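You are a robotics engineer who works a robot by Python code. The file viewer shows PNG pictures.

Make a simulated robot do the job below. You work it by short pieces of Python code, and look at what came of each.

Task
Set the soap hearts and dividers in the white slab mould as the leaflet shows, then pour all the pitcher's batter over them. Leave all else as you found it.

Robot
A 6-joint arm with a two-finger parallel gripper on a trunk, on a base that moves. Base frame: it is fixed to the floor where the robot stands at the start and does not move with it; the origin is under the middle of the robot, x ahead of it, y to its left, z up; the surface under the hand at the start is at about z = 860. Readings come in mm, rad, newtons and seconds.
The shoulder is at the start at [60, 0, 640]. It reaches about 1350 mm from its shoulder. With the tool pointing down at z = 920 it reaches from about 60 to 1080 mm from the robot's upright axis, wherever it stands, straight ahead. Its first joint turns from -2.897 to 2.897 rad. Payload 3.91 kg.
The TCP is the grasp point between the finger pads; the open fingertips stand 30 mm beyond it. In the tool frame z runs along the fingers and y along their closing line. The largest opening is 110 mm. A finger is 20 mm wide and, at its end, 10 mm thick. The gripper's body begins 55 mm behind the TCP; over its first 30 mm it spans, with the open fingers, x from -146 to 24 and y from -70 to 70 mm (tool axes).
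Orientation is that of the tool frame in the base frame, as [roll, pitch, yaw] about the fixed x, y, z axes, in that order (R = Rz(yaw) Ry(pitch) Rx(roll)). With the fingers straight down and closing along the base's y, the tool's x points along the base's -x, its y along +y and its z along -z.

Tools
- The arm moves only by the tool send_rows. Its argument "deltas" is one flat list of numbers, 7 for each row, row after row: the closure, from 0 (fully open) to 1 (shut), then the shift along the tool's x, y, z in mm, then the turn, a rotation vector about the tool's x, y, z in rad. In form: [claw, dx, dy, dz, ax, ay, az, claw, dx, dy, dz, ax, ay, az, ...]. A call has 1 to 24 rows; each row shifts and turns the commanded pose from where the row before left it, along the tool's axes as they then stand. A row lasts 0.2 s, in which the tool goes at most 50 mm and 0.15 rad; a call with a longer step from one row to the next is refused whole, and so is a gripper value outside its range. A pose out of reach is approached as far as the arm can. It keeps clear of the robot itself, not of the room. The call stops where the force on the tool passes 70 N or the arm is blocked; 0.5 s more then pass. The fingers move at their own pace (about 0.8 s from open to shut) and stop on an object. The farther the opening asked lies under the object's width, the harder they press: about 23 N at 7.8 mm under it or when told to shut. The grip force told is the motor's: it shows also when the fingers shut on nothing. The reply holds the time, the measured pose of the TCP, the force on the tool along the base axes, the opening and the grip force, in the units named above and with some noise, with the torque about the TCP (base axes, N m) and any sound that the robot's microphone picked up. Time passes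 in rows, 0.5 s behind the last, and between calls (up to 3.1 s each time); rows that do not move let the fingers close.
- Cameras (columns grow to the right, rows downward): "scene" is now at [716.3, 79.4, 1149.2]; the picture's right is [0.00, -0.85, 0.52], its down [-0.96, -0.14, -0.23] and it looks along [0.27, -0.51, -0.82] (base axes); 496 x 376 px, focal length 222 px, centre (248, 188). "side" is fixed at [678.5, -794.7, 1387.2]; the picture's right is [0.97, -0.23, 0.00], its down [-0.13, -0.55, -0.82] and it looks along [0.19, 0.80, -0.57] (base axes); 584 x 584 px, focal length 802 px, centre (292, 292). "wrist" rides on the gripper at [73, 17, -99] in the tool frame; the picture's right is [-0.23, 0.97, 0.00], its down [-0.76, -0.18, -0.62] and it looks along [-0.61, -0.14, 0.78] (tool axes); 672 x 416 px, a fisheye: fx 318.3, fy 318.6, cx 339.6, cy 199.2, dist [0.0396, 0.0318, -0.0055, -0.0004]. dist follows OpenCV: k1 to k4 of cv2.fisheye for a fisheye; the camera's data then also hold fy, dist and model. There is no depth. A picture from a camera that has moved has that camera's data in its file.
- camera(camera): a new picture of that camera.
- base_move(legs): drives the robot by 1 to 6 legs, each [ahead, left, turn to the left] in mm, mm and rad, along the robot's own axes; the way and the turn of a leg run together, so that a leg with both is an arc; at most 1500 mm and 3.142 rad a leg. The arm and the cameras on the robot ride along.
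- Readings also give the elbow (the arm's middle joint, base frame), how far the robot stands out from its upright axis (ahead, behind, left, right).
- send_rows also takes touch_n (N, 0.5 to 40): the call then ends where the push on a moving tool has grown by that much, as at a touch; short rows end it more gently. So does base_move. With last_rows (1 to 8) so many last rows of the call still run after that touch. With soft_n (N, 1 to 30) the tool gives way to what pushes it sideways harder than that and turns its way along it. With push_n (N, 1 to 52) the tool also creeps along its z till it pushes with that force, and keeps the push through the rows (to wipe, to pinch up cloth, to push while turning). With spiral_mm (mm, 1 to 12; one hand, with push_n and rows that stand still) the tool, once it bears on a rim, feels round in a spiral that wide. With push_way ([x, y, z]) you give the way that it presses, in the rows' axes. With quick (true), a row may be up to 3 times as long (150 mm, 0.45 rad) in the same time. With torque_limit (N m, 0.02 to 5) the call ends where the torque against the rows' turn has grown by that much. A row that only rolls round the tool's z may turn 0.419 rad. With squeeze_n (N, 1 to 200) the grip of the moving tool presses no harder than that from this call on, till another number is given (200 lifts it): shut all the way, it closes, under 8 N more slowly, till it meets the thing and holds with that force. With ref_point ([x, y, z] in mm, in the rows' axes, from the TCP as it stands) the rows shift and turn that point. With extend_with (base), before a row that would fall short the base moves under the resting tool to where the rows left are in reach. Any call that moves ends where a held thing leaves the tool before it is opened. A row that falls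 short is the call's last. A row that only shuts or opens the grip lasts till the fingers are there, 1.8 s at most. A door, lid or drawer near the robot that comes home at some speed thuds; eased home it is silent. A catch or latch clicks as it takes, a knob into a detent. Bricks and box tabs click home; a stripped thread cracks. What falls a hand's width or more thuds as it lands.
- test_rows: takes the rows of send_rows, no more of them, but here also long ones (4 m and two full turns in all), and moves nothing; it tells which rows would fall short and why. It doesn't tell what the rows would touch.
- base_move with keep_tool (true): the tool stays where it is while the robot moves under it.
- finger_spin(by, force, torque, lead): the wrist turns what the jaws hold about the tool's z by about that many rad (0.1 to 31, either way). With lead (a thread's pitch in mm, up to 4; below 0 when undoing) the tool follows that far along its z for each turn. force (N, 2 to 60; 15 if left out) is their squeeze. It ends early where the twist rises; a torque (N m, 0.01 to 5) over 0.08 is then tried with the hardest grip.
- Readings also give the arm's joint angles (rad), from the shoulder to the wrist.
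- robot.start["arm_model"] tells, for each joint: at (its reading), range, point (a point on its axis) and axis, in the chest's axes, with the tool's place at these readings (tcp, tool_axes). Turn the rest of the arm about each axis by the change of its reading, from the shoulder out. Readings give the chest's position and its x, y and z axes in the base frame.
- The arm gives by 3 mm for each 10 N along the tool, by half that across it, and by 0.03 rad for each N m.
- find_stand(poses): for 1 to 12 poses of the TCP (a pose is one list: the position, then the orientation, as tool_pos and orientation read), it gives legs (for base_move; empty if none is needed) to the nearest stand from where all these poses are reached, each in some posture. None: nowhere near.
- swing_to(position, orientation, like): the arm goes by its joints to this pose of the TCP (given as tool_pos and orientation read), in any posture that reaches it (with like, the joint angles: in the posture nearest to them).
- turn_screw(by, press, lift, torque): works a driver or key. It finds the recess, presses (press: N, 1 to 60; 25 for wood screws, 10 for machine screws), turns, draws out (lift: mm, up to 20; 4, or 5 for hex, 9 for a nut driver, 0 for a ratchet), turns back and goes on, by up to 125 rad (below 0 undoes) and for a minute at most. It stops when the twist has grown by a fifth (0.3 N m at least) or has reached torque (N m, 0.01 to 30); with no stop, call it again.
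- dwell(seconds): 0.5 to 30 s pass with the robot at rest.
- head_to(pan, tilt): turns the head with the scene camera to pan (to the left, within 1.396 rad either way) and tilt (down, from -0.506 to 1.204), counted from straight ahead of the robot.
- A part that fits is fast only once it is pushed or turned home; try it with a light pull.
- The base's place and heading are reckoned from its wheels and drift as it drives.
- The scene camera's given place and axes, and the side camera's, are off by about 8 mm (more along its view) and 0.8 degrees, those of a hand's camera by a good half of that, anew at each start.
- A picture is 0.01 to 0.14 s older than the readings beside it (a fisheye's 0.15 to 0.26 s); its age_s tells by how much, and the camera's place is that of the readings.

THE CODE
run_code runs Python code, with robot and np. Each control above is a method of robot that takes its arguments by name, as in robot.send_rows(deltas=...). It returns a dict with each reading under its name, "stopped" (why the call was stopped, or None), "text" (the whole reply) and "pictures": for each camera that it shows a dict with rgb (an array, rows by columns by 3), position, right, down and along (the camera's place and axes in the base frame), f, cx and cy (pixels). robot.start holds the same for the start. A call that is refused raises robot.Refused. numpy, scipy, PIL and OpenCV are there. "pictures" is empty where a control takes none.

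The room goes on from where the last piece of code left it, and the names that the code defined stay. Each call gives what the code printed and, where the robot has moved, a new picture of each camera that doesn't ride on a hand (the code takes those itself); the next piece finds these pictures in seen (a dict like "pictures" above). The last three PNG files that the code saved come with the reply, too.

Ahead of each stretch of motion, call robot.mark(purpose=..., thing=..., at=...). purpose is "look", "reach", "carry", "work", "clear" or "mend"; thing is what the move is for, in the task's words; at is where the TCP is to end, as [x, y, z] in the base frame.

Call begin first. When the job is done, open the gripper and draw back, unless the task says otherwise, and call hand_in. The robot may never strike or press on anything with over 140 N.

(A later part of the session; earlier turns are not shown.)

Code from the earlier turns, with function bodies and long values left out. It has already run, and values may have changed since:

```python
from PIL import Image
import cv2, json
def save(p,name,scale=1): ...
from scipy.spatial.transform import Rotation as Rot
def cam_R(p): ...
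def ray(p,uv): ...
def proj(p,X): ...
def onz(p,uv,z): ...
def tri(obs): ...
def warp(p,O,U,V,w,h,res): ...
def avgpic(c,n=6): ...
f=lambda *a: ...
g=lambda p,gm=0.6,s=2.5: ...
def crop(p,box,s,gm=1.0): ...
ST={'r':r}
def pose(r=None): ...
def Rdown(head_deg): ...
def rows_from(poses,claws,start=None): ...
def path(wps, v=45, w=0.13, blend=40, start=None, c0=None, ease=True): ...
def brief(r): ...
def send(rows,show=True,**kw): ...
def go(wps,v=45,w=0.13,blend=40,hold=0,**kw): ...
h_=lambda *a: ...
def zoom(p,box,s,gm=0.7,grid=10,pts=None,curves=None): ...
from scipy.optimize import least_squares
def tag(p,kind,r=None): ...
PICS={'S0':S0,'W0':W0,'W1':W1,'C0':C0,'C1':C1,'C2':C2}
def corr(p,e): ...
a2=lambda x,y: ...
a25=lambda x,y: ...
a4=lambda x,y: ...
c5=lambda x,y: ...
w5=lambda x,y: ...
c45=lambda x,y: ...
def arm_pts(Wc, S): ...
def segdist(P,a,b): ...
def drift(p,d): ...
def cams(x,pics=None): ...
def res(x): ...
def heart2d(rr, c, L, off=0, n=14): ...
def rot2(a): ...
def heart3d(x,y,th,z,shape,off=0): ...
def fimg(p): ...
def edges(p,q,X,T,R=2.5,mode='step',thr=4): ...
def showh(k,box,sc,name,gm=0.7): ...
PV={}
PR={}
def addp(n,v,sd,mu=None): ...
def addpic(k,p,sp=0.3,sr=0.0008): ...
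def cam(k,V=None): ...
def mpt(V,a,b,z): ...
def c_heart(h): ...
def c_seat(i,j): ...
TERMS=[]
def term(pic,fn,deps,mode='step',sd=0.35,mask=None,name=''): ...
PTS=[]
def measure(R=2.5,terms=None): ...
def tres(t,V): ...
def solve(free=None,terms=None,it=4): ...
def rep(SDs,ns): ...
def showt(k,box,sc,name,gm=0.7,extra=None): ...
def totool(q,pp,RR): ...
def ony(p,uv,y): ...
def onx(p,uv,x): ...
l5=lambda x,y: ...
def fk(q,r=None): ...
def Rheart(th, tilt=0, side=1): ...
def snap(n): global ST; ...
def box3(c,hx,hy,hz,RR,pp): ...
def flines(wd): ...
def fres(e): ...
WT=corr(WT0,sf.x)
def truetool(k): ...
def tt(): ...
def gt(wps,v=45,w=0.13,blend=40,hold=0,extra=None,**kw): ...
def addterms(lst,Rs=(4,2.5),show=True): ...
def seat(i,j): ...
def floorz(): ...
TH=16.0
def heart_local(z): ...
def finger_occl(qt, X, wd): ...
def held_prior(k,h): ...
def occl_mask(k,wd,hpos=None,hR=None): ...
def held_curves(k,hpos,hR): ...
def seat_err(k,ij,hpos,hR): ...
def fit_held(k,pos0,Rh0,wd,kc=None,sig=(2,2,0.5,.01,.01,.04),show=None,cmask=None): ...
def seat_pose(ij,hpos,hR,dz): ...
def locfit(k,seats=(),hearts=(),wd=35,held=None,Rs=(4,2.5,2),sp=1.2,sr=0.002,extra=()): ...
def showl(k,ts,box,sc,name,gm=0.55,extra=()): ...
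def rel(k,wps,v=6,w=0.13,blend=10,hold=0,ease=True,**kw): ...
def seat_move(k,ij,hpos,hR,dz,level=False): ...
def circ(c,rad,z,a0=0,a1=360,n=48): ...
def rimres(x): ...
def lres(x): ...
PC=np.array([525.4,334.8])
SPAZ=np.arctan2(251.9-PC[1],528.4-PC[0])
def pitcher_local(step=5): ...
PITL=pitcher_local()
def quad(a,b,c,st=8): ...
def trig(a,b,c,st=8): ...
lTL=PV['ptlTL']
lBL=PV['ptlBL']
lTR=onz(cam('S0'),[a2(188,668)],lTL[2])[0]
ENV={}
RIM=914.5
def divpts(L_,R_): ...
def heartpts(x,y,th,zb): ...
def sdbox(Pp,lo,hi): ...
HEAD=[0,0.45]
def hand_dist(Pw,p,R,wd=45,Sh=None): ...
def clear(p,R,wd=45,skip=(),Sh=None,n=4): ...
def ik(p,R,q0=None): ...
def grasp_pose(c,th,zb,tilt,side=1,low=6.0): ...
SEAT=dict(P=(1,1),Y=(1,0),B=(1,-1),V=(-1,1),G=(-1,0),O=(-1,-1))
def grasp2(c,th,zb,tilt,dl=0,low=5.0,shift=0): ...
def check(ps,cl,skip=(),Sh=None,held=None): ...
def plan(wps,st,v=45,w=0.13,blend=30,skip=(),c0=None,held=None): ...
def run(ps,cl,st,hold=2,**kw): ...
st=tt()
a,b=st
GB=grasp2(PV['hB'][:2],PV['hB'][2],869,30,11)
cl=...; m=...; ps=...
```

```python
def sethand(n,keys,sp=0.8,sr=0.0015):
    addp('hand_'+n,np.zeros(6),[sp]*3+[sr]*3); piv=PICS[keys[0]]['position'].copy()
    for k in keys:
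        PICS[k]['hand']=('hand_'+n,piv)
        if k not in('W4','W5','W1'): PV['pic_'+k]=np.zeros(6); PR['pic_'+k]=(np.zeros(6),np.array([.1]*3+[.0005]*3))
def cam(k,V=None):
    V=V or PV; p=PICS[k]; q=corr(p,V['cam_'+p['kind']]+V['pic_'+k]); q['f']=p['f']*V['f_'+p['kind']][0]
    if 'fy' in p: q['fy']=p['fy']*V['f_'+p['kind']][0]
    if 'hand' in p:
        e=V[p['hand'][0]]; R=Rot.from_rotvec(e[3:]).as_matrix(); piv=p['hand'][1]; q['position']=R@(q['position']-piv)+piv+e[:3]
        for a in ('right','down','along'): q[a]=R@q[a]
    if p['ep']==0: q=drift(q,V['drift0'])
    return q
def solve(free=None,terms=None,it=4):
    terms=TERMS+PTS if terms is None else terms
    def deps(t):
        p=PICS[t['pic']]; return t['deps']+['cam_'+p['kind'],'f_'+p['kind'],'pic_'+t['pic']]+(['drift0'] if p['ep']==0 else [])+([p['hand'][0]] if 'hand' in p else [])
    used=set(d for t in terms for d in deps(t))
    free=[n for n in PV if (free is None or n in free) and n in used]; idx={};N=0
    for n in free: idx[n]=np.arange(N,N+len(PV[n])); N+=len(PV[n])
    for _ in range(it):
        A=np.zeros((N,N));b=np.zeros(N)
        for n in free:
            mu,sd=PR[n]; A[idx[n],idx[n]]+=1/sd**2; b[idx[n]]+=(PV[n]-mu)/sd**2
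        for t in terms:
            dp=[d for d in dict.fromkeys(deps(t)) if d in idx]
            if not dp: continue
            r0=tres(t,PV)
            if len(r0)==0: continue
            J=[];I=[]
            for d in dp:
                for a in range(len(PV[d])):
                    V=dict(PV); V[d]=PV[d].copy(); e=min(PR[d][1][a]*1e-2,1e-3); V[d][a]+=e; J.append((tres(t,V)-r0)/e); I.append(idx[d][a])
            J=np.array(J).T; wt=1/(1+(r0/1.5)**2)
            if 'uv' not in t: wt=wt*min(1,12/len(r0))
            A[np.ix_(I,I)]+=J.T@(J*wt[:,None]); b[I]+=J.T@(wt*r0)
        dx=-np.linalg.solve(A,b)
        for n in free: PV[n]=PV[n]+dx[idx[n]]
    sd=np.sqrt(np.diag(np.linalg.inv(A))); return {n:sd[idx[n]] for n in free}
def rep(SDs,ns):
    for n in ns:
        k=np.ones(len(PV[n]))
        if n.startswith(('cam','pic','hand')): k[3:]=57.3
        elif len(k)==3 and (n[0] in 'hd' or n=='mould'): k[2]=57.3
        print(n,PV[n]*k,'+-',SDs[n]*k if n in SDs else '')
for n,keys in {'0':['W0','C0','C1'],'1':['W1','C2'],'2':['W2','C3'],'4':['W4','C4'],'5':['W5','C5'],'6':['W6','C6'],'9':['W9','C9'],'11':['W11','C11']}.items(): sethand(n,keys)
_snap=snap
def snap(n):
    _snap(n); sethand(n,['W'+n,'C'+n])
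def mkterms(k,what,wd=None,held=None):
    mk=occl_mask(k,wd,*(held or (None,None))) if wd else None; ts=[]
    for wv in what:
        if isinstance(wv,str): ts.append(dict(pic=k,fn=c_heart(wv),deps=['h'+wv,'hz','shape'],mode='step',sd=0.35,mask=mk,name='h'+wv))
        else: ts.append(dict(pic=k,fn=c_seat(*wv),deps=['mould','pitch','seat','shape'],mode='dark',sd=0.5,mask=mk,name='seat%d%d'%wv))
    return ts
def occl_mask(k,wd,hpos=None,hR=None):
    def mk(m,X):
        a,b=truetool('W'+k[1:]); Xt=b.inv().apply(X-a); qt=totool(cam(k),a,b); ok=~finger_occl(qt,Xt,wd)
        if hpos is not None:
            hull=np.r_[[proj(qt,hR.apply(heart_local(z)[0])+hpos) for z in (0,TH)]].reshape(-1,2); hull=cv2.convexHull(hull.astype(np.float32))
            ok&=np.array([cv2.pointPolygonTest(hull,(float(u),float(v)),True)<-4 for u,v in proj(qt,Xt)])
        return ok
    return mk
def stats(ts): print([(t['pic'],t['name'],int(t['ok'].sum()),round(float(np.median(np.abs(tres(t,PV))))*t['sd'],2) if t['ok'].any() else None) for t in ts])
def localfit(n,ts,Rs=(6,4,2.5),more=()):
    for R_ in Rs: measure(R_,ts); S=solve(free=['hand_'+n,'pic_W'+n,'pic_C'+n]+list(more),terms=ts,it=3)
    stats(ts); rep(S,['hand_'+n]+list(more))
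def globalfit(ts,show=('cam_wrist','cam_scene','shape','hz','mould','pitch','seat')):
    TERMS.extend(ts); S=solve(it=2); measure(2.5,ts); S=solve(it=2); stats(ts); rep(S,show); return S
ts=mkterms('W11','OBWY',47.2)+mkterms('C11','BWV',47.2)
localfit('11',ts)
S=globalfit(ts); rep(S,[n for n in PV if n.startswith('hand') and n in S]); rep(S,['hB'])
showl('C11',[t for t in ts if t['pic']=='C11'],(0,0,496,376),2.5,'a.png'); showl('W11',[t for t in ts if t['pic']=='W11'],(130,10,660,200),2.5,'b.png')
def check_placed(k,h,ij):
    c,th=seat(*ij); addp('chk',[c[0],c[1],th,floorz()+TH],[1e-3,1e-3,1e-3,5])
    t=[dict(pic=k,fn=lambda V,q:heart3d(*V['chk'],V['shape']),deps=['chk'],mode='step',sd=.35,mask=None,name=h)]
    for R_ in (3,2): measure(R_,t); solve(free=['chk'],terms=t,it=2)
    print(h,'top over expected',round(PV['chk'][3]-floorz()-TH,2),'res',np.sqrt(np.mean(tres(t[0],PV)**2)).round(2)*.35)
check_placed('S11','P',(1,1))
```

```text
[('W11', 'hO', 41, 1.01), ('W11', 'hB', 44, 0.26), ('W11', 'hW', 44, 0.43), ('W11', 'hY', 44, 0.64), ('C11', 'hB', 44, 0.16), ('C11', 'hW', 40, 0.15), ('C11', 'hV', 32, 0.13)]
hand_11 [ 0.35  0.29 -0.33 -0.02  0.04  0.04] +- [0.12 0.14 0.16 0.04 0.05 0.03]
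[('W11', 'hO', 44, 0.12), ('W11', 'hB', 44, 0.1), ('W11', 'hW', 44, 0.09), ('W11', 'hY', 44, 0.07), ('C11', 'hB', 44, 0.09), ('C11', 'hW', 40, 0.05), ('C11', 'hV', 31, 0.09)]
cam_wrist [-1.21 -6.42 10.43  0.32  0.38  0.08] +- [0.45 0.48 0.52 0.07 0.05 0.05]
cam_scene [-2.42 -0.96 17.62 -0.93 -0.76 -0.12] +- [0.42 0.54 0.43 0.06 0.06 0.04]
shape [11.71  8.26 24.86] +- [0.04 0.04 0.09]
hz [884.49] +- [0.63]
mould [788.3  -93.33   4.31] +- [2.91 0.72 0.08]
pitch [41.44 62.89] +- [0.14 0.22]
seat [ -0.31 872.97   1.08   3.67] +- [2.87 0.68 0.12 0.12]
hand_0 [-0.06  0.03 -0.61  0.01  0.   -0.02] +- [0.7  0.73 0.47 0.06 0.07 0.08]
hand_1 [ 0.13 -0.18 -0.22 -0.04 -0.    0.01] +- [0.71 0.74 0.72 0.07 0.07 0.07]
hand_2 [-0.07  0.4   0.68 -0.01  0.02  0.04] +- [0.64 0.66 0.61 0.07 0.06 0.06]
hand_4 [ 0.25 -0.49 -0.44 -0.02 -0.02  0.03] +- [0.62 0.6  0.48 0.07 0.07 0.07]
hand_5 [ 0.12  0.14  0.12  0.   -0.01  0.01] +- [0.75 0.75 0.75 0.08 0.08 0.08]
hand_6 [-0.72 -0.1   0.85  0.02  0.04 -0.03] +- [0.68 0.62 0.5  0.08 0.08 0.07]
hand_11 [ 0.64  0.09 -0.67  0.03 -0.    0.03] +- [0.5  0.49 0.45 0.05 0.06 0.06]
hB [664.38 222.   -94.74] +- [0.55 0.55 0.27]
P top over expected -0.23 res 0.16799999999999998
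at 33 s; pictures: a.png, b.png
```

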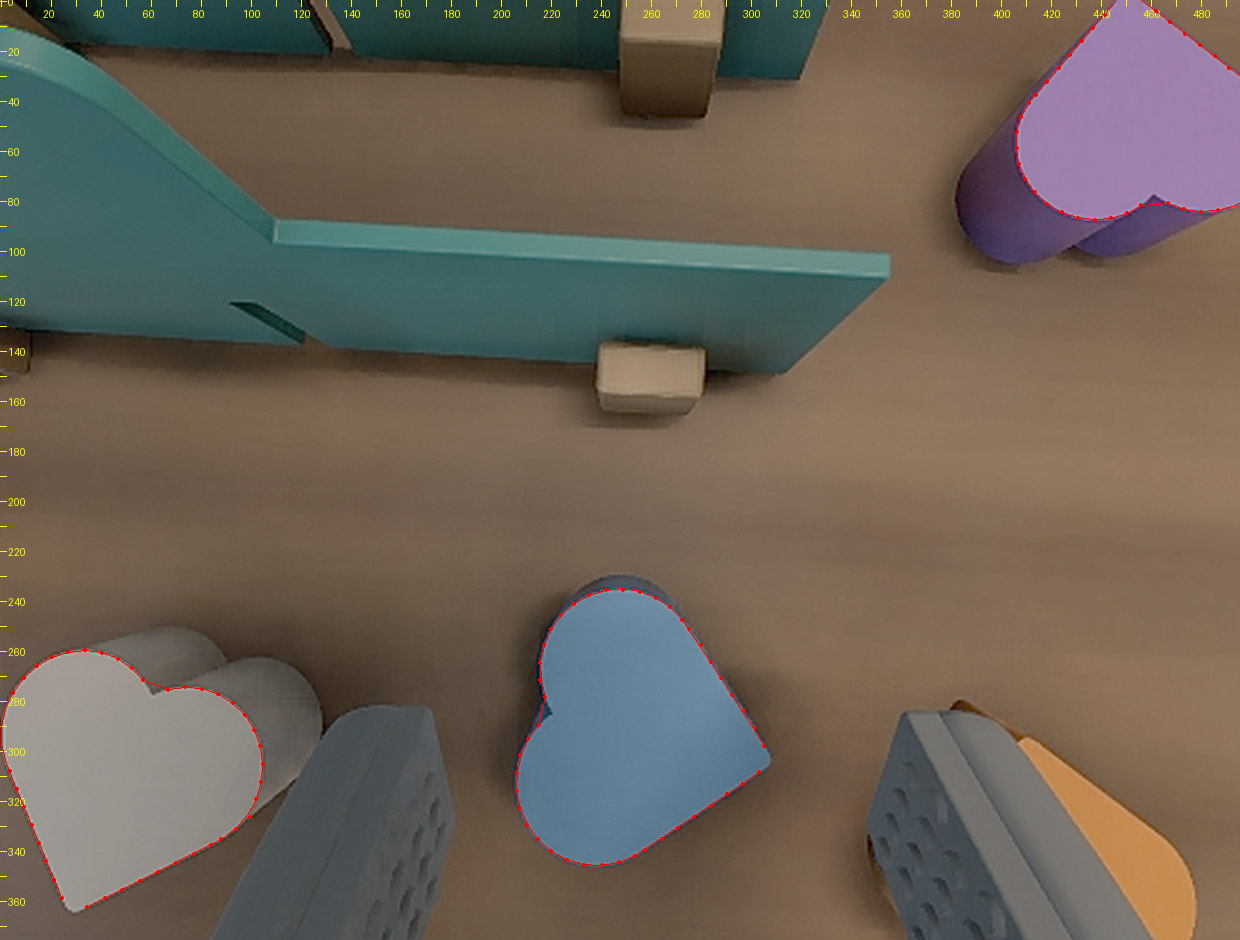

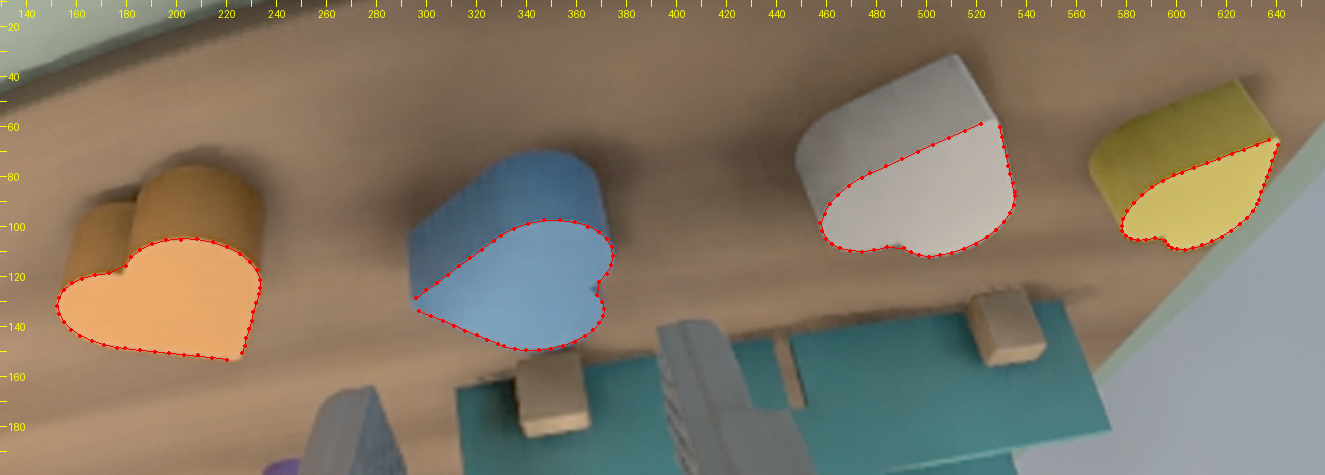

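```python
qt=totool(cam('C11'),*truetool('W11')); print(qt['position'])
b25=lambda x,y:(x/2.5-.5,y/2.5-.5)
print(ony(qt,[b25(430,709),b25(454,822),b25(398,938)],23.6),ony(qt,[b25(906,713),b25(866,835)],-23.6))
print(ony(WT,[a2(787,281),a2(789,335)],23.6),ony(WT,[a2(558,329),a2(586,400)],-23.6))
GB=grasp2(PV['hB'][:2],PV['hB'][2],PV['hz'][0]-TH,30,11)
a,b=GB; Xl,_,_=heart_local(0); hw=Rot.from_euler('z',PV['hB'][2]).apply(Xl)+np.r_[PV['hB'][:2],PV['hz'][0]-TH]; ht=b.inv().apply(hw-a); print('heart y span',ht[:,1].min(),ht[:,1].max())
for nm,pt in (('tip',(18.3,0)),('lobeA',(-6.6,8.26)),('lobeB',(-6.6,-8.26))):
    print(nm,[b.inv().apply(np.r_[rot2(PV['hB'][2])@pt+PV['hB'][:2],PV['hz'][0]-dz]-a).round(1) for dz in (0,5,10)])
```

```text
[-58.96   3.37  -8.63]
[[-11.7   23.6   30.82]
 [  6.87  23.6   30.58]
 [  0.15  23.6   16.4 ]] [[-13.72 -23.6   29.44]
 [  5.98 -23.6   29.39]]
[[13.88 23.6  21.25]
 [-9.67 23.6  38.6 ]] [[ 10.09 -23.6   27.47]
 [ -9.07 -23.6   27.4 ]]
heart y span -16.37361181011273 19.68136078853026
tip [array([  3.3, -18. ,  21.2]), array([  5.8, -18. ,  25.5]), array([  8.3, -18. ,  29.9])]
lobeA [array([-7.9,  4.9, 27.6]), array([-5.4,  4.9, 32. ]), array([-2.9,  4.9, 36.3])]
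lobeB [array([ 6.2,  8.1, 19.5]), array([ 8.7,  8.1, 23.8]), array([11.2,  8.1, 28.2])]
at 33 s; pictures: none, as the robot has not moved
```

```python
Gp=GB[0]+GB[1].apply([0,0.85,0])
r=rel('W11',[(Gp+[0,0,16],GB[1],0.57),(Gp,GB[1],0.57)],v=13,blend=6,hold=2)
snap('12'); ts=mkterms('W12','OBW',47.2)+mkterms('C12','B',47.2); localfit('12',ts)
a,b=truetool('W12'); print('err',a-Gp,np.degrees((b*GB[1].inv()).as_rotvec()))
save(PICS['W12'],'a.png',2)
```

```text
{'time_s': 34.1, 'stopped': None, 'tool_pos': [655.6, 223.2, 902.6], 'orientation': [3.137, 0.523, -3.033], 'contact_force': [-0.6, -0.5, -0.1], 'moment': [0.0, 0.04, -0.01], 'width': 47.2, 'gripper_force': 0.0}
    ['mean force: [0.37, 0.06, -0.13]', 'joint angles: [1.058, -0.29, 0.0, 2.201, 0.075, 0.71, -0.131]', 'elbow: [22.2, 197.9, 1219.7]', "joints allow a turn about the tool's z of: [3.142, -2.793]"]
[('W12', 'hO', 44, 0.22), ('W12', 'hB', 44, 0.1), ('W12', 'hW', 44, 0.12), ('C12', 'hB', 26, 0.4)]
hand_12 [ 0.26 -0.06  0.49  0.03 -0.04 -0.02] +- [0.12 0.19 0.18 0.05 0.07 0.06]
err [0.2  0.58 0.73] [ 0.25  0.17 -0.21]
at 34 s; pictures: scene, side, a.png
```

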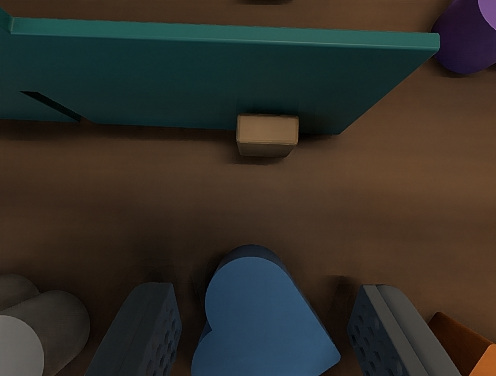

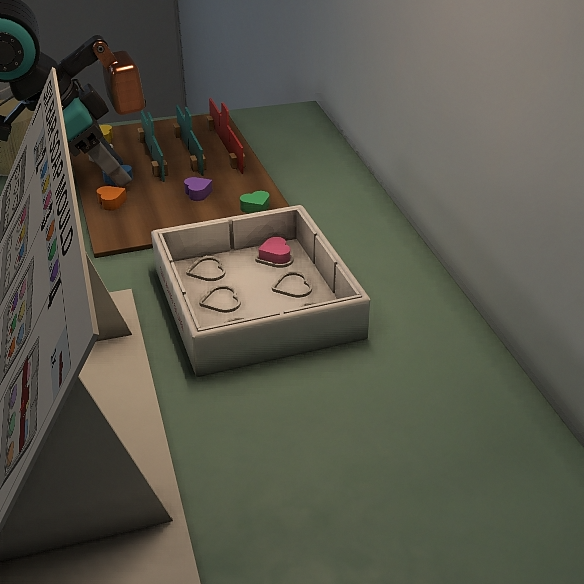

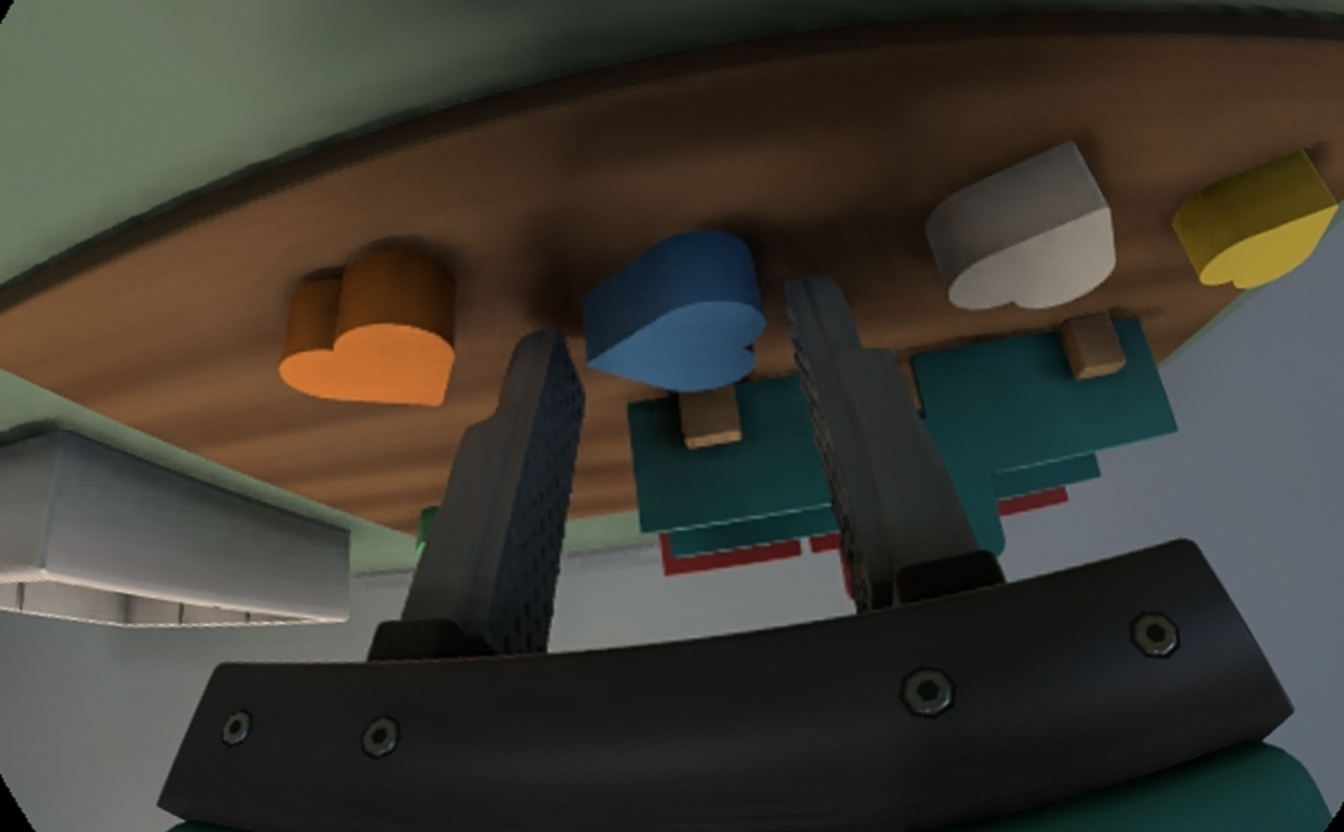

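```python
r=send([[1,0,0,0,0,0,0]])
snap('13')
def held_prior(k,h):
    a,b=truetool(k); hp=PV['h'+h]; pos=b.inv().apply(np.r_[hp[:2],PV['hz'][0]-TH]-a); return pos,b.inv()*Rot.from_euler('z',hp[2])
pr=held_prior('W12','B'); wd=r['width']
hpos,hR=fit_held('W13',*pr,wd,kc='C13',sig=(2,2,1,.02,.02,.15))
hpos,hR=fit_held('W13',hpos,hR,wd,kc='C13',sig=(2,2,1,.02,.02,.15))
def showheld(n,hpos,hR,ts=()):
    ims=[]
    for k,box,sc in (('W'+n,(240,70,440,250),3),('C'+n,(140,196,400,376),3)):
        q=cam(k); ims.append(zoom(PICS[k],box,sc,0.55,curves=[proj(q,c) for c in held_curves('W'+n,hpos,hR)]+[proj(q,t['fn'](PV,q)[0]) for t in ts if t['pic']==k]))
    im=Image.new('RGB',(ims[0].width+ims[1].width,540)); im.paste(ims[0],(0,0)); im.paste(ims[1],(ims[0].width,0)); im.save('a.png')
showheld('13',hpos,hR)
st=tt(); a,b=st; Ps,Rs_=seat_pose((1,-1),hpos,hR,13)
ps,cl,m=plan([(a+[8,-8,75],b,1),(np.r_[Ps[:2]+[-20,45],Ps[2]+62],Rs_,1),(Ps+[0,0,55],Rs_,1),(Ps,Rs_,1)],st,blend=20,skip=['hB'],held=wd)
print(clear(*seat_pose((1,-1),hpos,hR,0),43,skip=['hB']))
```

```text
{'time_s': 35.1, 'stopped': None, 'tool_pos': [655.5, 223.0, 902.5], 'orientation': [3.139, 0.521, -3.033], 'contact_force': [0.5, -0.3, 0.4], 'moment': [-0.02, -0.02, -0.01], 'width': 36.0, 'gripper_force': 11.2}
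    ['mean force: [-0.25, -0.13, 0.1]', 'joint angles: [1.058, -0.29, 0.0, 2.201, 0.073, 0.712, -0.129]', 'elbow: [22.2, 197.9, 1219.7]', "joints allow a turn about the tool's z of: [3.142, -2.793]"]
held: n [39, 17, 25, 0] med 0.59 shift [ 0.08 -0.29  0.84] turn [-0.5   0.1   0.33]
held: n [39, 17, 25, 0] med 0.62 shift [ 0.01 -0.05  0.02] turn [-0.05  0.01  0.  ]
rows 16 clear [(10, 15, 'mould', 'finger'), (13, 0, 'pitcher', 'wcam'), (21, 0, 'hO', 'finger'), (21, 15, 'leaflet', 'forearm'), (25, 0, 'pitcher', 'body'), (34, 0, 'hW', 'finger')]
   q min [ 1.06 -0.3   0.    1.6  -0.51  0.76 -0.12] max [1.43 0.2  0.   2.16 0.06 1.11 1.18] step [0.04 0.05 0.   0.07 0.07 0.08 0.13]
[(5, 'mould', 'finger'), (18, 'leaflet', 'forearm'), (24, 'mould', 'body'), (29, 'mould', 'wcam')]
at 35 s; pictures: scene, side, a.png
```

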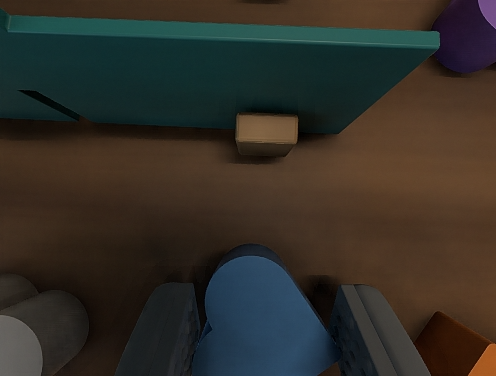

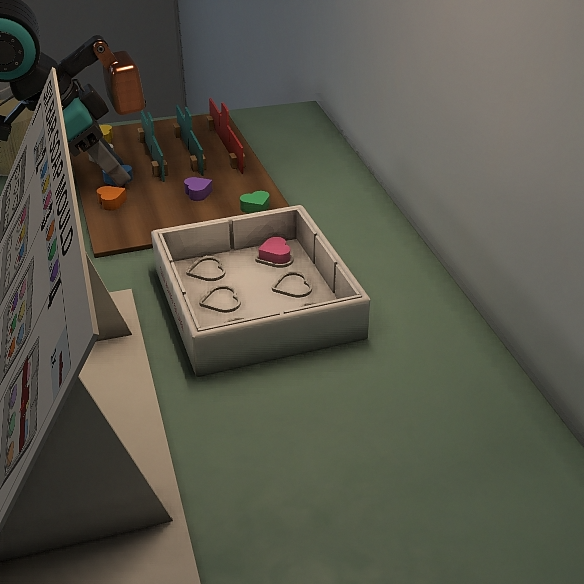

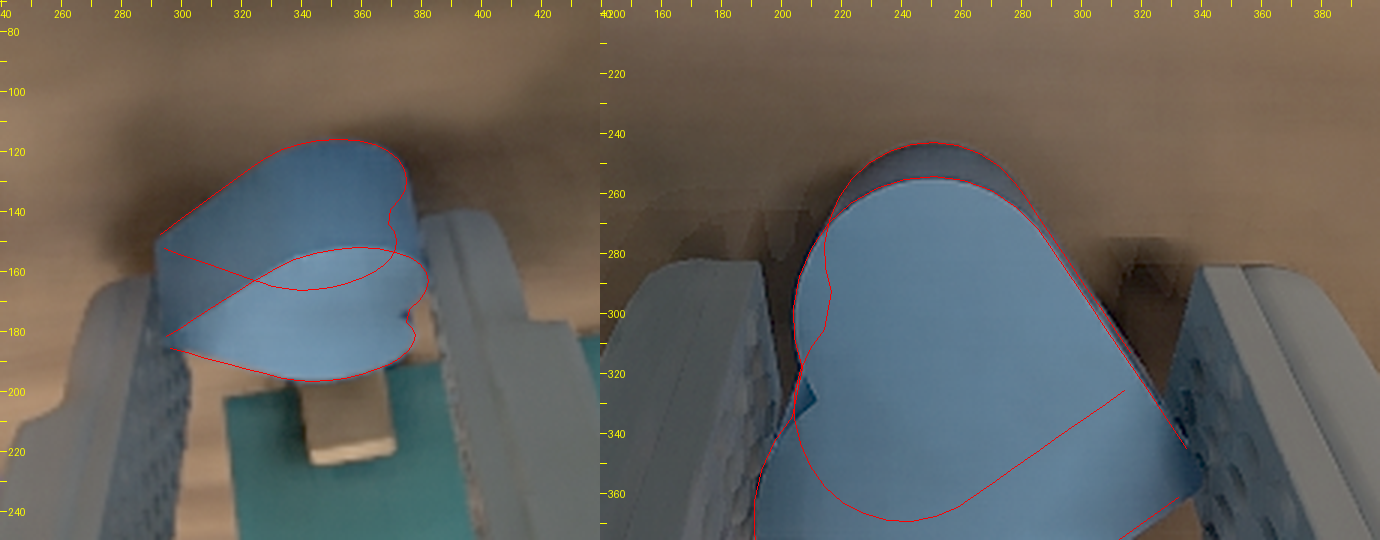

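```python
robot.mark(purpose='carry',thing='blue soap heart',at=list(Ps-[0,0,13]))
r=run(ps,cl,st,hold=2)
def at_seat(n,ij,wseats,cseats,wd,Rs=(6,4,2.5),glob=False):
    global hpos,hR
    snap(n); ts=mkterms('W'+n,wseats,wd,(hpos,hR))+mkterms('C'+n,cseats,wd,(hpos,hR))
    for t in ts:
        t['mask']=(lambda mk,k:lambda m,X:mk(m,X)&inmould(k,X))(t['mask'],t['pic'])
        if t['pic'][0]=='C': t['Rs']=1.6; t['sd']=0.8
    localfit(n,ts,Rs)
    hpos,hR=fit_held('W'+n,hpos,hR,wd,kc='C'+n,sig=(1,1,1,.02,.02,.05)); seat_err('W'+n,ij,hpos,hR); showheld(n,hpos,hR,ts); return ts
PLACED=['P']
def inmould(k,X):
    o=cam(k)['position']; m=PV['mould']; ok=np.ones(len(X),bool)
    if o[2]>RIM:
        t=(RIM-X[:,2])/(o[2]-X[:,2]); Y=(X+(o-X)*t[:,None])[:,:2]; Y=(Y-m[:2])@rot2(m[2]); ok&=(np.abs(Y[:,0])<80)&(np.abs(Y[:,1])<91)
    for h in PLACED:
        c,th=seat(*SEAT[h]); q=cam(k); Xh=np.concatenate([heart3d(*c,th,floorz()+z,PV['shape'])[0] for z in (0,TH)])
        if ((Xh-o)@q['along']).min()<5: continue
        hull=cv2.convexHull(proj(q,Xh).astype(np.float32)); ok&=np.array([cv2.pointPolygonTest(hull,(float(u),float(v)),True)<-3 for u,v in proj(q,X)])
    return ok
ts=at_seat('14',(1,-1),[(1,-1),(1,0),(-1,0),(-1,-1)],[(1,-1),(-1,-1)],wd)
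save(PICS['W14'],'b.png',2); zoom(PICS['S14'],(0,0,400,380),3).save('c.png')
```

```text
{'time_s': 38.8, 'stopped': None, 'tool_pos': [836.2, -139.9, 921.0], 'orientation': [3.135, 0.534, 1.83], 'contact_force': [-0.3, -0.2, 0.5], 'moment': [0.0, 0.0, 0.02], 'width': 35.9, 'gripper_force': 10.6}
    ['mean force: [0.1, 0.29, -0.31]', 'joint angles: [1.431, 0.201, 0.0, 1.662, -0.51, 1.009, 1.176]', 'elbow: [301.0, 144.1, 1212.2]', "joints allow a turn about the tool's z of: [1.745, -4.189]"]
   true [ 835.39 -140.31  921.72] err [2.69 1.63 1.5 ] [-0.18 -0.27  0.1 ]
[('W14', 'seat1-1', 15, 0.38), ('W14', 'seat10', 14, 0.34), ('W14', 'seat-10', 25, 0.23), ('W14', 'seat-1-1', 30, 0.25), ('C14', 'seat1-1', 0, None), ('C14', 'seat-1-1', 11, 1.98)]
hand_14 [ 0.88  1.4   1.92  0.06 -0.03  0.03] +- [0.23 0.18 0.19 0.07 0.07 0.07]
held: n [37, 17, 16, 0] med 0.69 shift [-0.3   1.14 -0.61] turn [-0.04 -0.17  1.05]
heart-seat [ 4.29  1.99 15.76] deg [-0.09 -0.13  1.19]
at 39 s; pictures: scene, side, a.png, b.png, c.png
```

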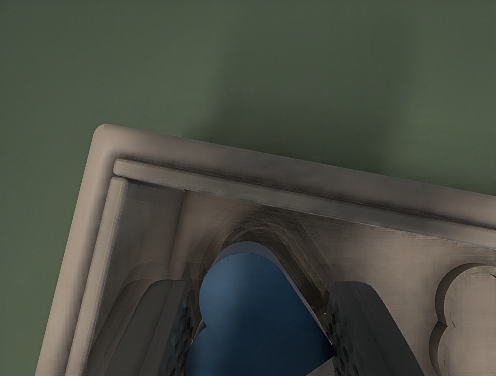

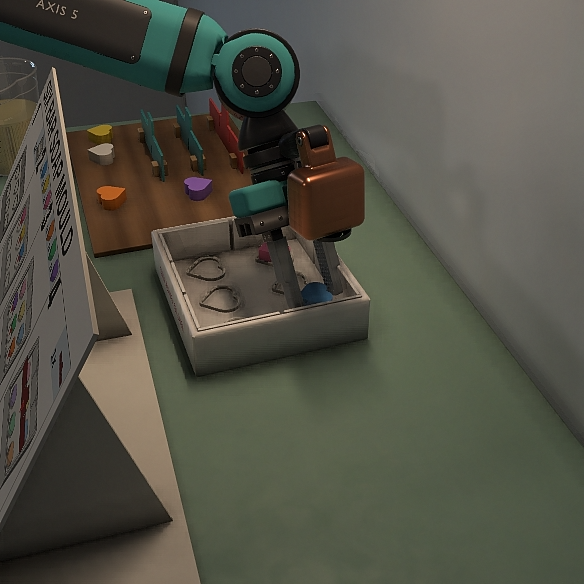

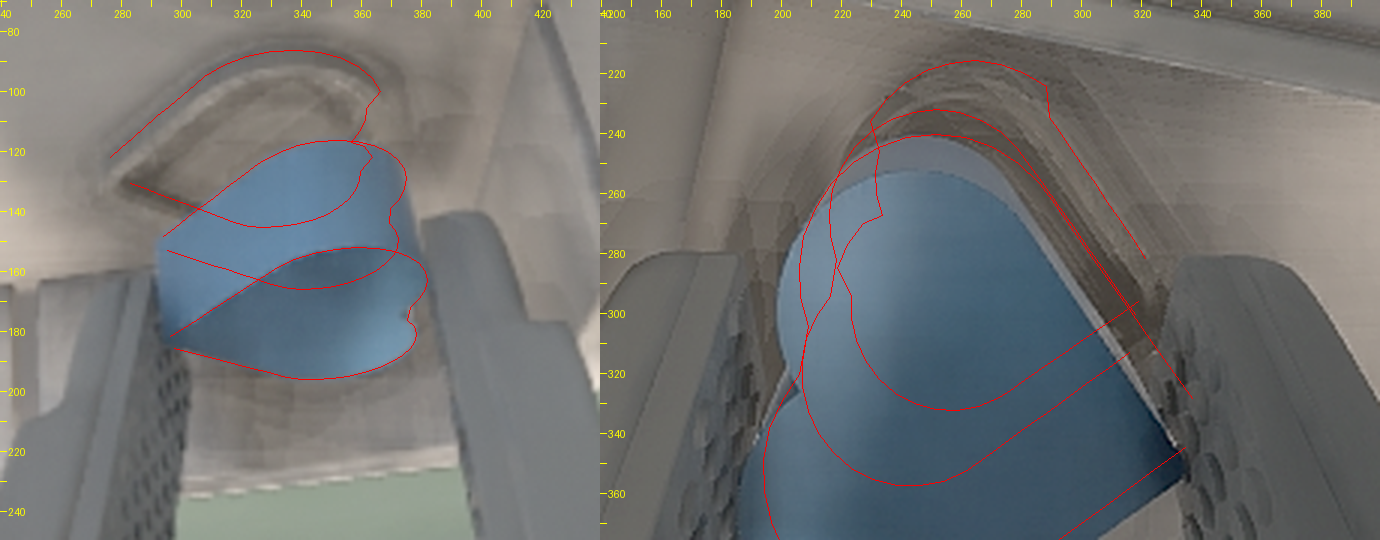

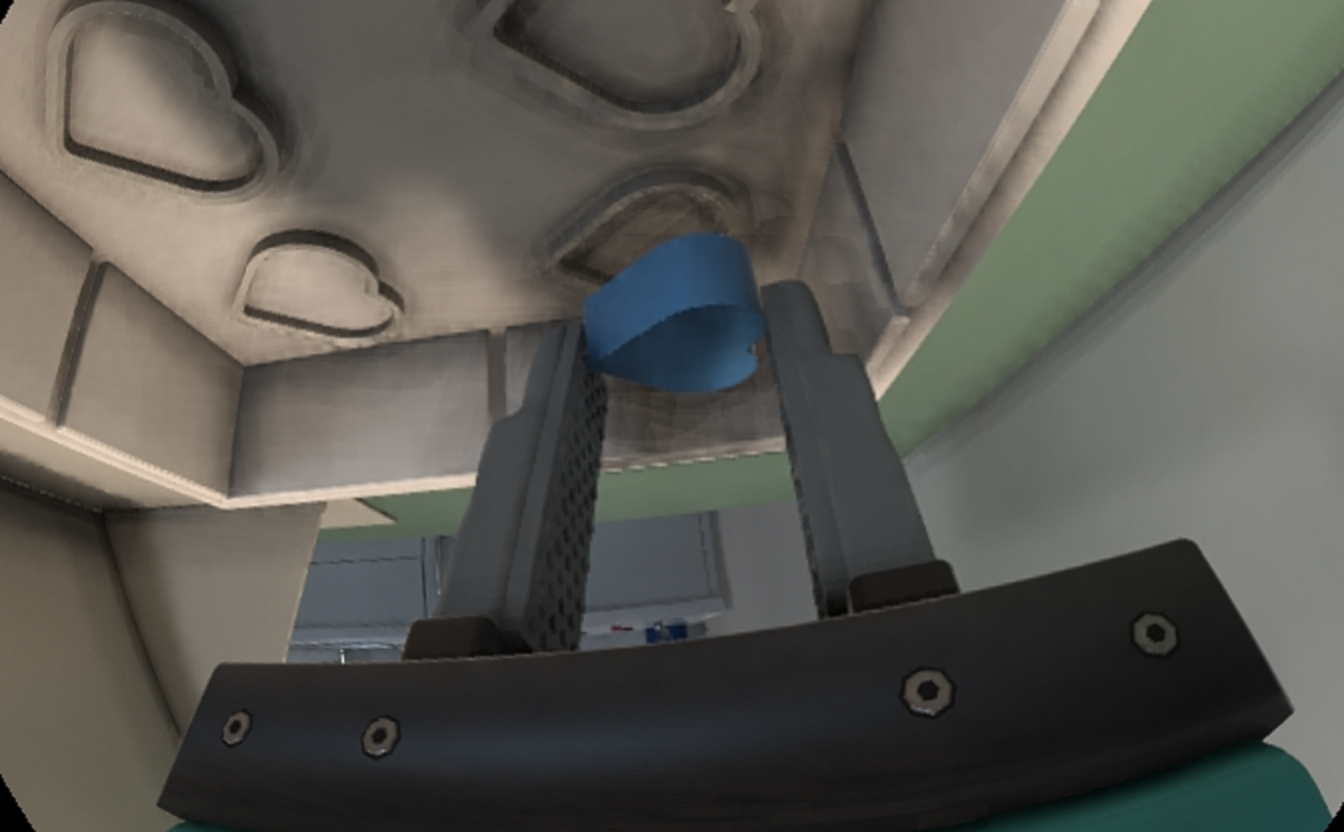

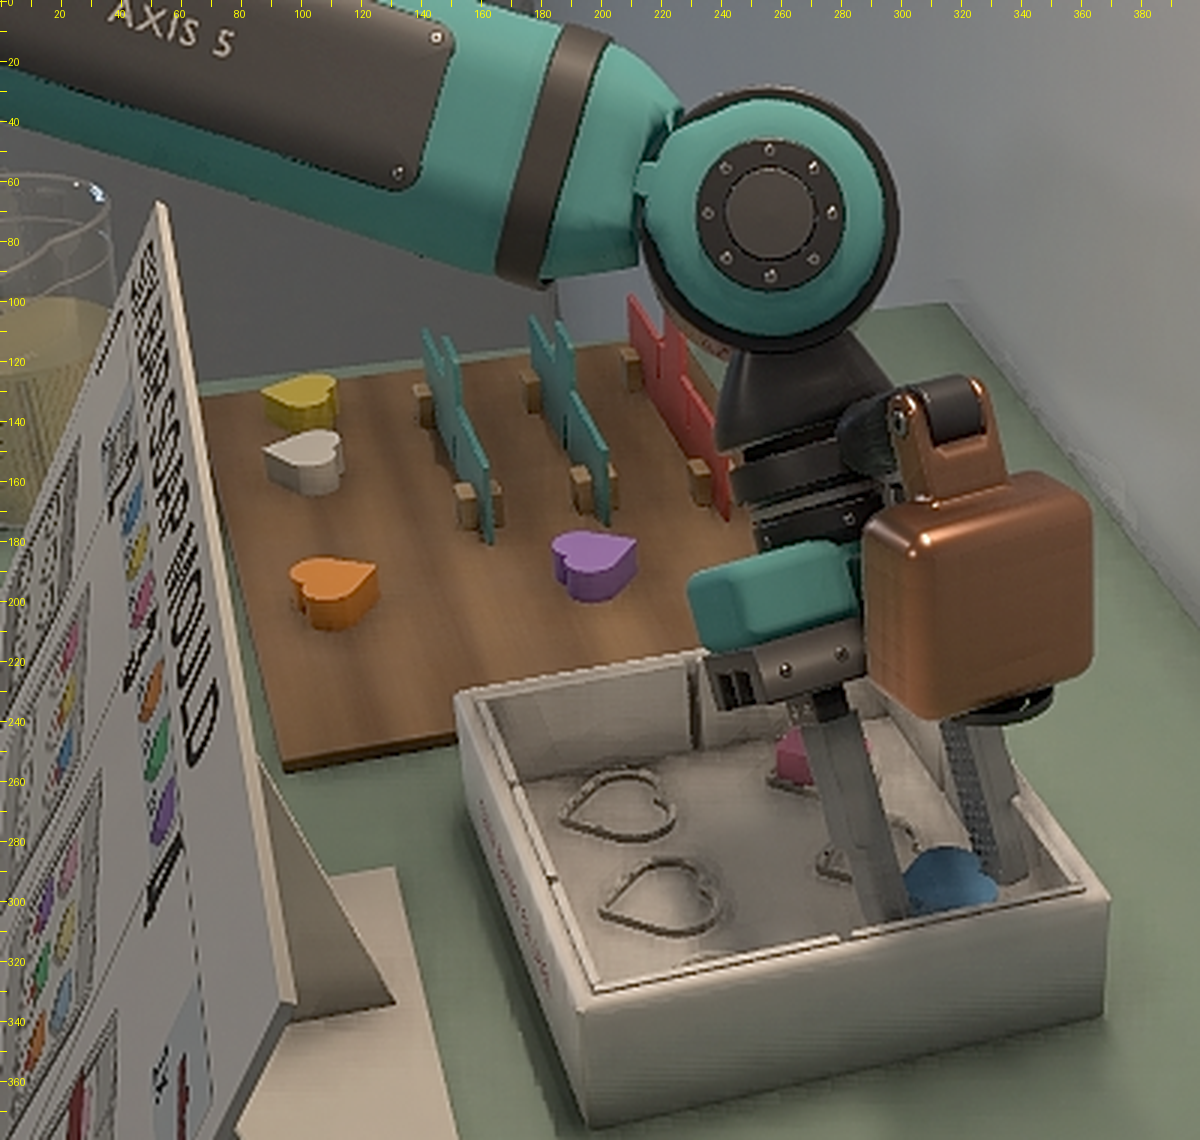

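```python
print(ST['r']['head pan, tilt'])
for n in ('11','12','13','14'):
    qt=totool(corr(PICS['C'+n],PV['cam_scene']),*truetool('W'+n)); w_=PICS['W'+n]; c_=PICS['C'+n]
    print(n,cam_R(w_).T@(c_['position']-w_['position']),(cam_R(w_).T@c_['along']).round(4).tolist())
hpos,hR=fit_held('W13',*pr,wd,sig=(1.5,1.5,0.3,.01,.01,.1)); hB13=(hpos,hR)
def at_seat(n,ij,wseats,wd,Rs=(6,4,2.5),new=True,hearts=''):
    global hpos,hR
    if new: snap(n)
    PV['hand_'+n][:]=0; PV['pic_W'+n][:]=0; PR['hand_'+n]=(np.zeros(6),np.array([1.5]*3+[.002]*3))
    ts=mkterms('W'+n,wseats,wd,(hpos,hR))
    for t in ts: t['mask']=(lambda mk,k:lambda m,X:mk(m,X)&inmould(k,X))(t['mask'],t['pic'])
    localfit(n,ts,Rs)
    hpos,hR=fit_held('W'+n,hpos,hR,wd,sig=(.7,.7,.25,.01,.01,.03)); seat_err('W'+n,ij,hpos,hR)
    # head: own pose from the held heart
    k='C'+n; PV['pic_'+k][:]=0; PR['pic_'+k]=(np.zeros(6),np.array([1.5]*3+[.015]*3))
    a,b=truetool('W'+n); X,T,N=heart_local(TH); Xw=b.apply(hR.apply(X)+hpos)+a; Tw=(b*hR).apply(T)
    th_=[dict(pic=k,fn=lambda V,q:(Xw,Tw),deps=[],mode='step',sd=.6,mask=occl_mask(k,wd),name='held')]
    for R_ in (14,8,4,3): measure(R_,th_); solve(free=['pic_'+k],terms=th_,it=3)
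    q=cam(k); ims=[]; c,th=seat(*ij)
    ring=[heart3d(*c,th,floorz()+3,PV['shape'],o)[0] for o in PV['seat'][2:]]
    for kk,box,sc in (('W'+n,(240,70,440,250),3),(k,(140,196,400,376),3)):
        q=cam(kk); ims.append(zoom(PICS[kk],box,sc,0.5,curves=[proj(q,c_) for c_ in held_curves('W'+n,hpos,hR)[1:]+ring]))
    im=Image.new('RGB',(ims[0].width+ims[1].width,540)); im.paste(ims[0],(0,0)); im.paste(ims[1],(ims[0].width,0)); im.save('a.png'); return ts
ts=at_seat('14',(1,-1),[(1,-1),(1,0),(-1,0),(-1,-1)],wd,new=False)
showl('W14',ts,(0,0,420,200),3,'b.png')
```

```text
[0.0, 0.45]
11 [ 15.35  64.3  142.18] [-0.0981, -0.8928, 0.4396]
12 [ 15.2   65.08 140.55] [-0.0983, -0.892, 0.4412]
13 [ 15.22  65.14 140.51] [-0.0983, -0.8921, 0.4412]
14 [ 15.42  63.68 138.34] [-0.099, -0.8927, 0.4397]
held: n [39, 17] med 0.27 shift [-0.23  1.42 -0.01] turn [0.08 0.07 0.08]
[('W14', 'seat1-1', 14, 0.22), ('W14', 'seat10', 13, 0.32), ('W14', 'seat-10', 26, 0.13), ('W14', 'seat-1-1', 31, 0.24)]
hand_14 [ 0.89  1.59  2.2   0.1  -0.07  0.03] +- [0.28 0.21 0.21 0.08 0.08 0.08]
held: n [37, 17] med 0.44 shift [ 0.02 -0.09 -0.01] turn [-0.26 -0.18  0.47]
heart-seat [ 4.37  1.6  15.69] deg [-0.47 -0.15  0.36]
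at 39 s; pictures: a.png, b.png
```

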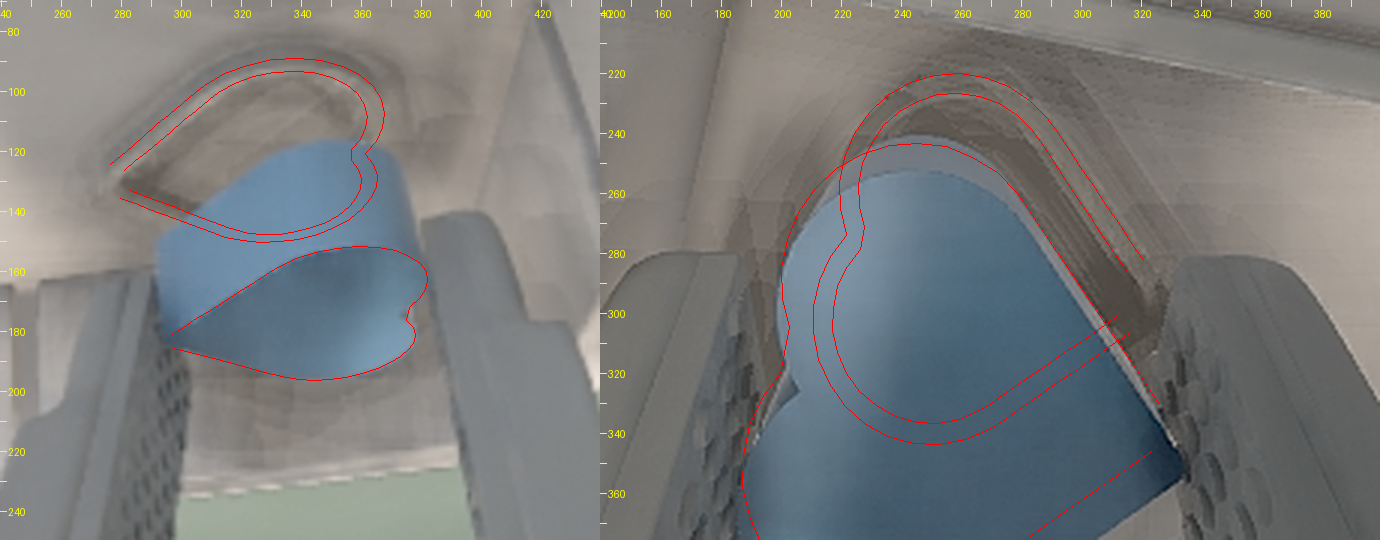

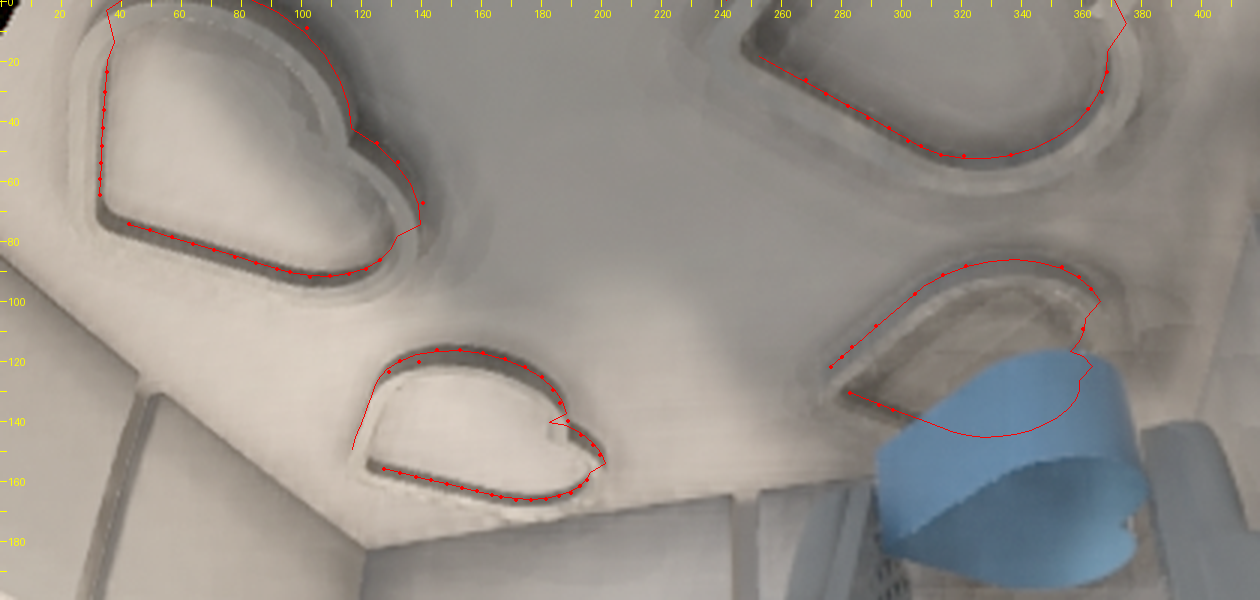

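```python
addp('rtop',[PV['seat'][1]+1.5,1.0,3.7],[2,1,1])      # ridge top z, inner and outer offset
addp('liner',[82.5,94.0,913.5,2.2,31.45],[3,3,3,1,1]) # half inner x, y, top z, slot half width, slot offset
def c_seattop(i,j):
    def fn(V,q):
        c=mpt(V,i*V['pitch'][0]+V['seat'][0],j*V['pitch'][1],0); X,T=heart3d(c[0],c[1],V['mould'][2]+np.pi,V['rtop'][0],V['shape'])
        N=np.c_[T[:,1],-T[:,0],0*T[:,0]]; v=q['position']-X; v/=np.linalg.norm(v,axis=1,keepdims=True); fc=(N*v).sum(1)
        X=X+N*np.where(fc>0,V['rtop'][2],V['rtop'][1])[:,None]
        uv=proj(q,X); t=proj(q,X+0.3*T)-uv; up=proj(q,X+[0,0,1])-uv; sg=-t[:,1]*up[:,0]+t[:,0]*up[:,1]
        return X,T*np.sign(sg)[:,None],np.abs(sg)/np.linalg.norm(t,axis=1)*3>1.6
    return fn
SLOTS={'B+':(0,1,1),'B-':(0,1,-1),'F+':(0,-1,1),'F-':(0,-1,-1),'L':(1,1,0),'R':(1,-1,0)}
def c_slot(nm):
    ax,sg,j=SLOTS[nm]
    def fn(V,q):
        A,B,ZL,s_,o=V['liner']; zz=np.linspace(floorz()+8,ZL-4,8); X=[];T=[]
        for e in (1,-1):
            ab=(sg*A,j*o+e*s_) if ax==0 else (e*s_,sg*B); out=np.r_[rot2(V['mould'][2])@((0,e) if ax==0 else (e,0)),0]
            Xe=np.array([mpt(V,*ab,z) for z in zz]); uv=proj(q,Xe); t=proj(q,Xe+[0,0,.3])-uv; up=proj(q,Xe+out)-uv
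            X.append(Xe); T.append(np.sign(-t[:,1]*up[:,0]+t[:,0]*up[:,1])[:,None]*[0,0,1.])
        return np.concatenate(X),np.concatenate(T)
    return fn
def mk2(k,seats=(),slots=(),wd=None,held=None):
    m0=occl_mask(k,wd,*(held or (None,None))) if wd else (lambda m,X:np.ones(len(X),bool)); ts=[]
    for ij in seats: ts.append(dict(pic=k,fn=c_seattop(*ij),deps=['mould','pitch','seat','rtop','shape'],mode='up',sd=0.35,mask=lambda m,X:m0(m,X)&inmould(k,X),name='top%d%d'%ij))
    for nm in slots: ts.append(dict(pic=k,fn=c_slot(nm),deps=['mould','liner'],mode='up',sd=0.5,mask=m0,name='slot'+nm))
    return ts
allseats=[(i,j) for i in (1,-1) for j in (1,0,-1)]
PLACED=[]
new=mk2('C4',allseats,['F+','F-','R','B+'])+mk2('W6',[(1,0),(-1,1),(-1,0)],['B+','F+'])+mk2('W14',[(1,-1),(1,0),(-1,0),(-1,-1)],['F-','R','B-'],wd,(hpos,hR))+mk2('S0',[(1,1),(1,0),(-1,1),(-1,0)],['L'])+mk2('C0',[],['B+','B-','R'])+mk2('W9',[(1,0),(-1,1),(-1,0)],['F+'])
for k in PICS:
    if k[0]=='C' and k not in('C14',): PR['pic_'+k]=(np.zeros(6),np.array([1.]*3+[.002]*3))
for R_ in (5,3,2.5): measure(R_,new); solve(free=['rtop','liner','mould','hand_9','hand_14'],terms=new+[t for t in TERMS if t['name'].startswith('seat')],it=2)
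S=globalfit(new,show=('cam_wrist','cam_scene','shape','hz','mould','pitch','seat','rtop','liner','hand_14','hand_6'))
PLACED=['P']
showl('C4',[t for t in new if t['pic']=='C4'],(0,0,440,376),2.6,'a.png'); showl('W14',[t for t in new if t['pic']=='W14'],(0,0,480,240),2.8,'b.png')
```

```text
[('C4', 'top11', 20, 0.13), ('C4', 'top10', 37, 0.17), ('C4', 'top1-1', 39, 0.18), ('C4', 'top-11', 33, 0.18), ('C4', 'top-10', 25, 0.11), ('C4', 'top-1-1', 29, 0.16), ('C4', 'slotF+', 16, 0.08), ('C4', 'slotF-', 16, 0.06), ('C4', 'slotR', 16, 0.14), ('C4', 'slotB+', 5, 0.15), ('W6', 'top10', 12, 0.07), ('W6', 'top-11', 28, 0.14), ('W6', 'top-10', 11, 0.11), ('W6', 'slotB+', 16, 0.16), ('W6', 'slotF+', 16, 0.09), ('W14', 'top1-1', 18, 0.22), ('W14', 'top10', 20, 0.09), ('W14', 'top-10', 38, 0.21), ('W14', 'top-1-1', 32, 0.39), ('W14', 'slotF-', 16, 0.16), ('W14', 'slotR', 9, 0.09), ('W14', 'slotB-', 16, 0.16), ('S0', 'top11', 27, 0.18), ('S0', 'top10', 27, 0.17), ('S0', 'top-11', 34, 0.14), ('S0', 'top-10', 35, 0.11), ('S0', 'slotL', 16, 0.1), ('C0', 'slotB+', 16, 0.16), ('C0', 'slotB-', 16, 0.11), ('C0', 'slotR', 16, 0.13), ('W9', 'top10', 14, 0.08), ('W9', 'top-11', 29, 0.1), ('W9', 'top-10', 13, 0.16), ('W9', 'slotF+', 16, 0.12)]
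cam_wrist [-0.78 -6.97  9.31  0.21  0.41  0.05] +- [0.53 0.75 0.68 0.07 0.07 0.07]
cam_scene [-2.91 -1.23 17.85 -0.93 -0.7  -0.19] +- [0.64 0.67 0.88 0.08 0.08 0.09]
shape [11.74  8.26 24.89] +- [0.03 0.03 0.08]
hz [884.14] +- [0.85]
mould [787.88 -93.46   4.39] +- [0.54 0.61 0.09]
pitch [41.54 63.05] +- [0.11 0.16]
seat [ -0.21 872.73   0.96   3.75] +- [0.07 0.86 0.08 0.1 ]
rtop [874.43   0.84   3.54] +- [0.85 0.06 0.06]
liner [ 81.86  92.96 913.28   2.48  31.49] +- [0.21 0.38 2.99 0.03 0.09]
hand_14 [ 0.62  0.87  1.1  -0.02  0.13 -0.02] +- [0.88 0.91 0.46 0.08 0.08 0.08]
hand_6 [-0.47  0.11  0.44  0.06  0.05 -0.05] +- [0.56 0.54 0.43 0.07 0.08 0.06]
at 39 s; pictures: a.png, b.png
```

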